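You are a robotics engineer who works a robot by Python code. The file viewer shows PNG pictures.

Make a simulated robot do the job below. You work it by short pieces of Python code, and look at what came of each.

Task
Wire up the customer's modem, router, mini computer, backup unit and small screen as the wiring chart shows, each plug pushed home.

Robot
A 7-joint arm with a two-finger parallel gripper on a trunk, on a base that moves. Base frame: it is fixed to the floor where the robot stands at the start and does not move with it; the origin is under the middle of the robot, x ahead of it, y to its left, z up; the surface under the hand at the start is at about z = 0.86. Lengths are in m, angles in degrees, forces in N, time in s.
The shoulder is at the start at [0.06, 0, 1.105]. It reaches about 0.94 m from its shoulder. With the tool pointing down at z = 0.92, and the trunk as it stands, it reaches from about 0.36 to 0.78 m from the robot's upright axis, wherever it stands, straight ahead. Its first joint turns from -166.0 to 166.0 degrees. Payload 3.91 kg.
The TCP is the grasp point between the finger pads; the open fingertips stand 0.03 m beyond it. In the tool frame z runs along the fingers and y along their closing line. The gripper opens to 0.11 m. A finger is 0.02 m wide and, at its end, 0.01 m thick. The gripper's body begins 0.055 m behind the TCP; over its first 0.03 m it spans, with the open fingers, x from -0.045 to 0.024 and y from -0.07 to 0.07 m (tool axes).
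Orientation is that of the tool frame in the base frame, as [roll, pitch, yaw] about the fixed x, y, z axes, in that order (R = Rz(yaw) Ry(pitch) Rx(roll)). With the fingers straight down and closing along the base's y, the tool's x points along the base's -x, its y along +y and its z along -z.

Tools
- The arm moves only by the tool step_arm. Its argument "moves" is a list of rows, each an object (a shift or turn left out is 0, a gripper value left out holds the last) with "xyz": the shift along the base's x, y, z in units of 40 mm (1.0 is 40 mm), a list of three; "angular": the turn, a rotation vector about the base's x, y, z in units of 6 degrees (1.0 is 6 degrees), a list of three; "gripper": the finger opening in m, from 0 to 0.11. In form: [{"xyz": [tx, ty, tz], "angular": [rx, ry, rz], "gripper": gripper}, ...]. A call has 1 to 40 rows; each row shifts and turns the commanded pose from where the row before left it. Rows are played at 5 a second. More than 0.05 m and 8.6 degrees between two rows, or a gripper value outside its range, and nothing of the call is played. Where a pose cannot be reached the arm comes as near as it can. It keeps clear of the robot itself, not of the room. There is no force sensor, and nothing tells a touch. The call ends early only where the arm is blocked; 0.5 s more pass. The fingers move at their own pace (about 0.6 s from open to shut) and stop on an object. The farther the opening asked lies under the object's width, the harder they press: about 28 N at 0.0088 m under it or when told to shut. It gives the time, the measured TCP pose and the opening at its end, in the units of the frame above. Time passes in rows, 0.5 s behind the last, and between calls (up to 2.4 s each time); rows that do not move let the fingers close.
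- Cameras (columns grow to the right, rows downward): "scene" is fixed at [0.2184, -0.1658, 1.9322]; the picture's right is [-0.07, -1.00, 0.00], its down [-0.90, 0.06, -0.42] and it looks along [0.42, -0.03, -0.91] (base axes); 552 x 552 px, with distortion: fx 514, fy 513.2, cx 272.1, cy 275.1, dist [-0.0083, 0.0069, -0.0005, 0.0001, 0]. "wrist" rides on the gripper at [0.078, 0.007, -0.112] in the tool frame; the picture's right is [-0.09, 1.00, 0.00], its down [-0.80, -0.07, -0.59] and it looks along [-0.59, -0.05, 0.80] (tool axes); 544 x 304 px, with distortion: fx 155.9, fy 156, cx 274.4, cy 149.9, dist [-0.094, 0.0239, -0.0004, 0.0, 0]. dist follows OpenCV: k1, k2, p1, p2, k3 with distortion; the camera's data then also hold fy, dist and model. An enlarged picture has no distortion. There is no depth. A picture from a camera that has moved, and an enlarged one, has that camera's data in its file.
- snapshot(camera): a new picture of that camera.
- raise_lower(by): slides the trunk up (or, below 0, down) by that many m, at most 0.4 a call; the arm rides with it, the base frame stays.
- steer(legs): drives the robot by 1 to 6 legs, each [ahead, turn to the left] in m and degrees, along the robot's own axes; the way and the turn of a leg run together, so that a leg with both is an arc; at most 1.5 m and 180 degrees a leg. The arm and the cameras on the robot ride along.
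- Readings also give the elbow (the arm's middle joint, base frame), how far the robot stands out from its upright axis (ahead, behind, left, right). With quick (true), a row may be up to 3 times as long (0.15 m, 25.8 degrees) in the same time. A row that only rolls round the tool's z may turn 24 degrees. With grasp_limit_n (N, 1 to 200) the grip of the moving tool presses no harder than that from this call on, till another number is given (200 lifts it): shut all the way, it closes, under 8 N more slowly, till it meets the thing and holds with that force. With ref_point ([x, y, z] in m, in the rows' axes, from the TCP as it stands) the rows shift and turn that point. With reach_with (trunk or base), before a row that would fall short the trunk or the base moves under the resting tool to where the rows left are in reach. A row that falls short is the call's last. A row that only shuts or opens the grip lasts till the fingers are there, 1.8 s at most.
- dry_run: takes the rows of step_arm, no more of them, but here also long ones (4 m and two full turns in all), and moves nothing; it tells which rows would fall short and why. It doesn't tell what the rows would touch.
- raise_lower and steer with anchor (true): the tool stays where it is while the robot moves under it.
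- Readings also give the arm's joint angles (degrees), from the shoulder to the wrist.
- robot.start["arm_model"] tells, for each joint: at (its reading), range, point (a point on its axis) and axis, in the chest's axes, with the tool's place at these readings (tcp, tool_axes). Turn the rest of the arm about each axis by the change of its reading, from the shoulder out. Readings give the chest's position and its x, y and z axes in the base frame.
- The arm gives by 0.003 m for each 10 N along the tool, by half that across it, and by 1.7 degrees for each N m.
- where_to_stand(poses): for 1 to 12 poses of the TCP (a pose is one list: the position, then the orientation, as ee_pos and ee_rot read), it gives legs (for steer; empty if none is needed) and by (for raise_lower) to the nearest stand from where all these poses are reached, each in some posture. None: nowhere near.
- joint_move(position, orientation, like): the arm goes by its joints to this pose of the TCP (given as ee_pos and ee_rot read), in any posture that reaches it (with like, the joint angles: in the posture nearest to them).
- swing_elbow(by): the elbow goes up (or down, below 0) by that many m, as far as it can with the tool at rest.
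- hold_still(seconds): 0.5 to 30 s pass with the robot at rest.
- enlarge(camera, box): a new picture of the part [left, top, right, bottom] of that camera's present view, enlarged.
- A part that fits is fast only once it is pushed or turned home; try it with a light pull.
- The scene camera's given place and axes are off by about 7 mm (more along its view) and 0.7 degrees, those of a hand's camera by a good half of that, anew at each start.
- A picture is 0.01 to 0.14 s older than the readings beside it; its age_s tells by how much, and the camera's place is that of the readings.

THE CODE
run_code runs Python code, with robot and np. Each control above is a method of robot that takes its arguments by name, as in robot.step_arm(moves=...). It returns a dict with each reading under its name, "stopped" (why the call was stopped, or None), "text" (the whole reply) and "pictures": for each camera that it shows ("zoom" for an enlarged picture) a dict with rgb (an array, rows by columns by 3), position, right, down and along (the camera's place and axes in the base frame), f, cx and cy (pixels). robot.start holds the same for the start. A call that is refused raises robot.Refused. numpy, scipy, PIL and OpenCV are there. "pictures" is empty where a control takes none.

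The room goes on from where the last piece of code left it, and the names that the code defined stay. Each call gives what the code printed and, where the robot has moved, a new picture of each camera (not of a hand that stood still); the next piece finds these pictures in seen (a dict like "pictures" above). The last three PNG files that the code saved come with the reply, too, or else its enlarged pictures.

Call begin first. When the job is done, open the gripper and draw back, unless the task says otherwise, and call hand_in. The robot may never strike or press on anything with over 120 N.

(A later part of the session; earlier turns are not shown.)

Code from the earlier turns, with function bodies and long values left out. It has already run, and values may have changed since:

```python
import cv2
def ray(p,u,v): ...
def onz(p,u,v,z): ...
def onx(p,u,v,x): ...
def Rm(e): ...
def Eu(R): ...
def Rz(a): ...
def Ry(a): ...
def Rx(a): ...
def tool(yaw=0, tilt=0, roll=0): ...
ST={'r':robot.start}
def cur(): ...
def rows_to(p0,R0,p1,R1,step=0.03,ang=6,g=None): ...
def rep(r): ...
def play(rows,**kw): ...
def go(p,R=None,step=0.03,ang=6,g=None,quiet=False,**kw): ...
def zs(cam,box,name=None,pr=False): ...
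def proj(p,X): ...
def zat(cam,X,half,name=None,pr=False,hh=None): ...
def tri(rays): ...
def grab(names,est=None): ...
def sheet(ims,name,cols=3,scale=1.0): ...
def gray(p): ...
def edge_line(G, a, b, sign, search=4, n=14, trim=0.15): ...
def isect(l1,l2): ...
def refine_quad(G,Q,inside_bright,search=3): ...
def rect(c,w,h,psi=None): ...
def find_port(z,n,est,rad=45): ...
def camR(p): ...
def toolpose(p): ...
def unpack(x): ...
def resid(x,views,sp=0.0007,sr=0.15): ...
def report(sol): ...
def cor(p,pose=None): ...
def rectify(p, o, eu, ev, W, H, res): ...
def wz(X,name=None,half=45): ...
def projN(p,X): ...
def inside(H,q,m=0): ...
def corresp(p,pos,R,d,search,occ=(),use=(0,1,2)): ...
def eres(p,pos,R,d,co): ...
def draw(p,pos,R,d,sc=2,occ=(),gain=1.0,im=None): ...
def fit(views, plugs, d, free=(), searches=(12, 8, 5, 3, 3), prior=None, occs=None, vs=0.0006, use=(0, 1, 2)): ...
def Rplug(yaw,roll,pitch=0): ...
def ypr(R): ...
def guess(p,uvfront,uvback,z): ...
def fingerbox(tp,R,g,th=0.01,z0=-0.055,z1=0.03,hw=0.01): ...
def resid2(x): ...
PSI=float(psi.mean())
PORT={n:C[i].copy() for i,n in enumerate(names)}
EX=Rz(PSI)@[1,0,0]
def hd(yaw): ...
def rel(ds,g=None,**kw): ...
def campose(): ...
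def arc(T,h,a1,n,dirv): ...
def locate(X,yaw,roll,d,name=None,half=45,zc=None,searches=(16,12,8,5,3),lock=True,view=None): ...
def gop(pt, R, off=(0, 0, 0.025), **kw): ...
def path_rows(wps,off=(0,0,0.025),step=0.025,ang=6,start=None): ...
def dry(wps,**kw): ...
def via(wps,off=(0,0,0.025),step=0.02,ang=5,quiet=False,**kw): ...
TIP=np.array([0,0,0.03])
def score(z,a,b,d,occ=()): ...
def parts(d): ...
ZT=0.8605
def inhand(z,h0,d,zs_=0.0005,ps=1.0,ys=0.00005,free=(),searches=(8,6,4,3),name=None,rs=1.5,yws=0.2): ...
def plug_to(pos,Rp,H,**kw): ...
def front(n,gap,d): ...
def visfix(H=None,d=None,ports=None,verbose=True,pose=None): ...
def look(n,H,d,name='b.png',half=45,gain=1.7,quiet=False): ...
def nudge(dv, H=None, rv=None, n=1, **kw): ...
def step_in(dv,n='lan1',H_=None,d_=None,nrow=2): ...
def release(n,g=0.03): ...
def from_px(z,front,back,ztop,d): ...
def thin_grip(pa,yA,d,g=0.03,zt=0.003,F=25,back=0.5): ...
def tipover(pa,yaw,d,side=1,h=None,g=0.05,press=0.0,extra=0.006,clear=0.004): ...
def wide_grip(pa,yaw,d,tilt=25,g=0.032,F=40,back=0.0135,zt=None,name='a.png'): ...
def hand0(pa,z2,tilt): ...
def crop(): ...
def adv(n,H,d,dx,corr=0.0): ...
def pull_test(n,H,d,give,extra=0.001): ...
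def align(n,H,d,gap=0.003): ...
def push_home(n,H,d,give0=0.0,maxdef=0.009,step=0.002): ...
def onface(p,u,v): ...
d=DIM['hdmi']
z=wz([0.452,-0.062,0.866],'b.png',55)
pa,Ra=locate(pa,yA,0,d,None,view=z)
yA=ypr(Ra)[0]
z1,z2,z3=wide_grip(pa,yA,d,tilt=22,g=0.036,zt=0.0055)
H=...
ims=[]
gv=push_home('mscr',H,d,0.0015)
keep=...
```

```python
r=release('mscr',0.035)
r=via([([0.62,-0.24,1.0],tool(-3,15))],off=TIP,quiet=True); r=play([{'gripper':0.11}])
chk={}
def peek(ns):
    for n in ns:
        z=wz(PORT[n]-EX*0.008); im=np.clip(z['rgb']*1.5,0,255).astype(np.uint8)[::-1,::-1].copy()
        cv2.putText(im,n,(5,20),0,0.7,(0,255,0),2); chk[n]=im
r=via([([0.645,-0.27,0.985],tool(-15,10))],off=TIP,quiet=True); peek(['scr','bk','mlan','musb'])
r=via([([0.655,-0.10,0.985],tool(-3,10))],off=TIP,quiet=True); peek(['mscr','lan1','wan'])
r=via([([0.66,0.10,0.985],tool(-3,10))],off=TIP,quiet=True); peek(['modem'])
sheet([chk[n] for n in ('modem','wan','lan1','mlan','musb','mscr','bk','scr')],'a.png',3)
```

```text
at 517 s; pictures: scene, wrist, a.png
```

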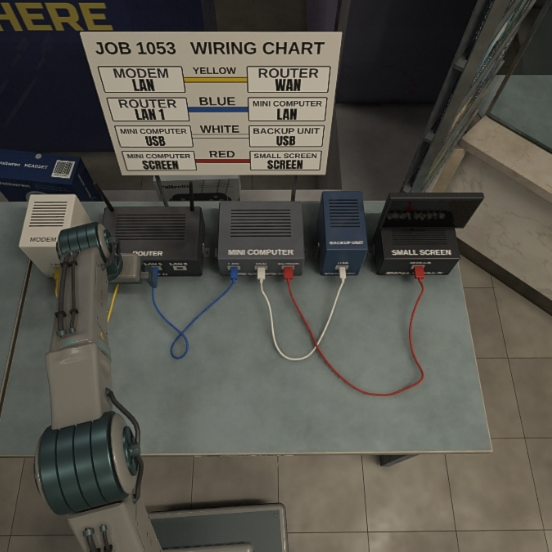

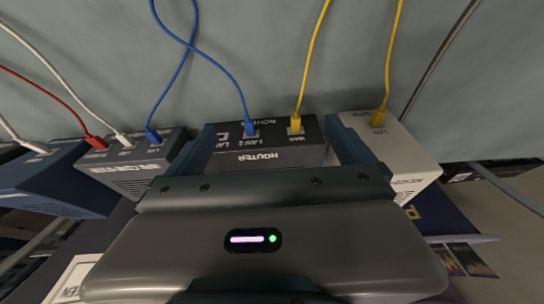

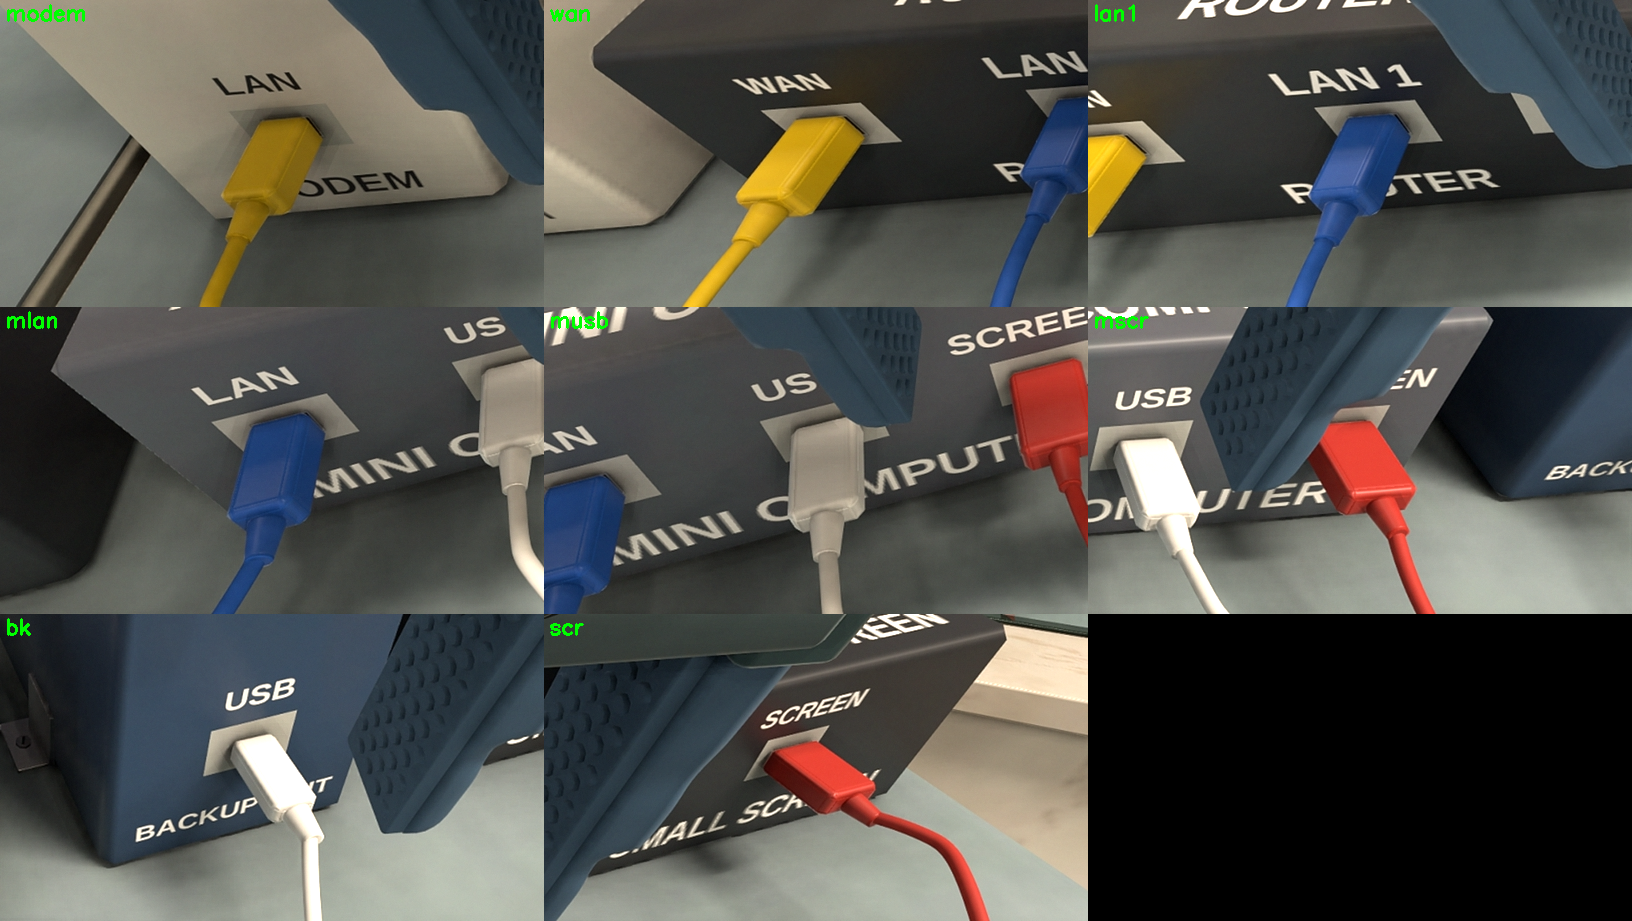

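```python
r=via([([0.55,0.12,1.08],tool(0,0)),([0.42,0.20,1.20],tool(0,0))],off=TIP,step=0.03)
r=robot.hold_still(seconds=5); ST['r']=r; rep(r)
za=zs('scene',[20,170,250,400],'a.png'); zb=zs('scene',[225,170,470,415],'b.png')
```

```text
t 519.4 pos [0.4234, 0.1981, 1.2302] rot [179.8, -0.1, 180.0] w 0.1099 q [-20.8, 4.2, 8.5, 83.4, -0.4, 92.4, 29.2] stop None
   err mm [ 3.3 -1.8  0.2] deg [ 0.2  0.1 -0. ]
t 524.4 pos [0.4237, 0.1984, 1.2305] rot [179.8, -0.2, 180.0] w 0.1099 q [-20.7, 4.3, 8.5, 83.3, -0.4, 92.5, 29.1] stop None
at 524 s; pictures: scene, wrist, a.png, b.png
```

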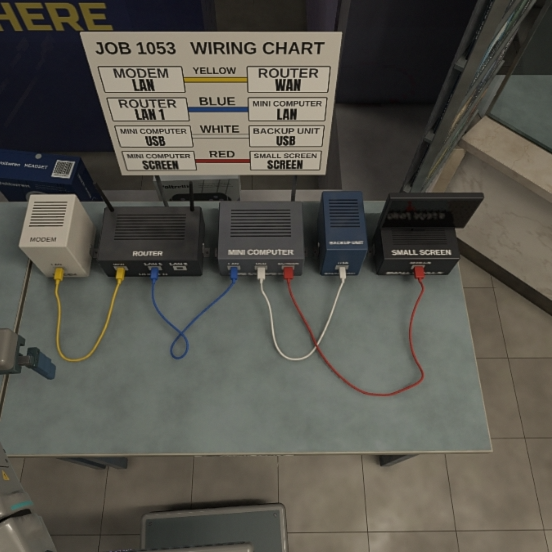

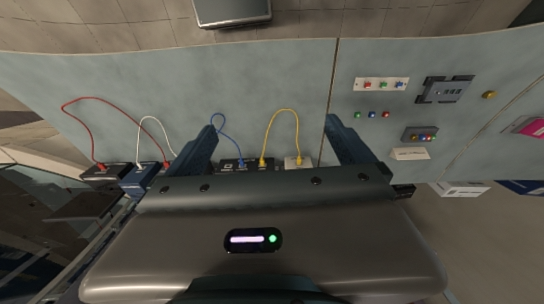

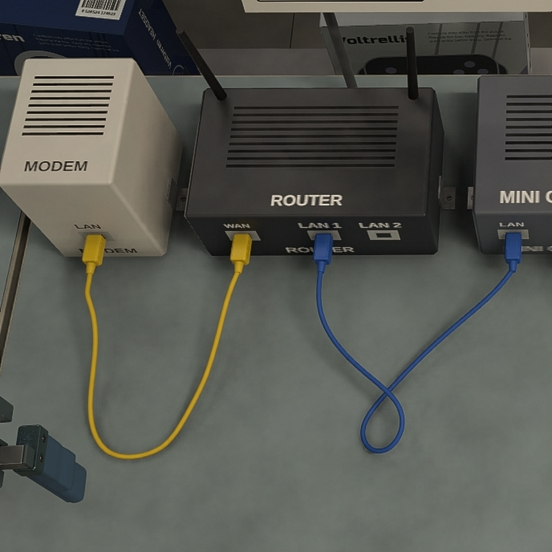

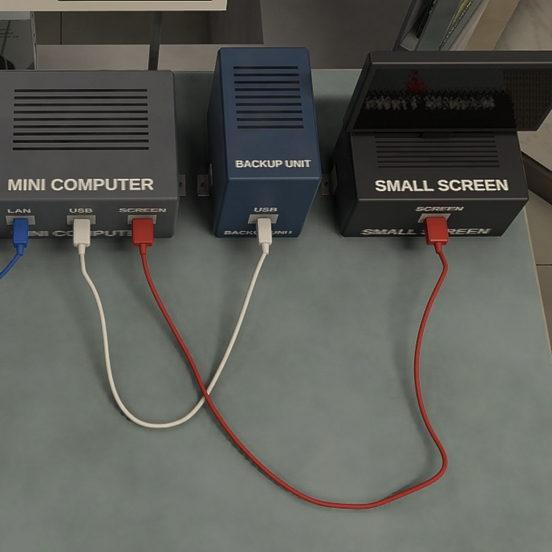

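Request:
hand_in()

```text
Handed in.
```

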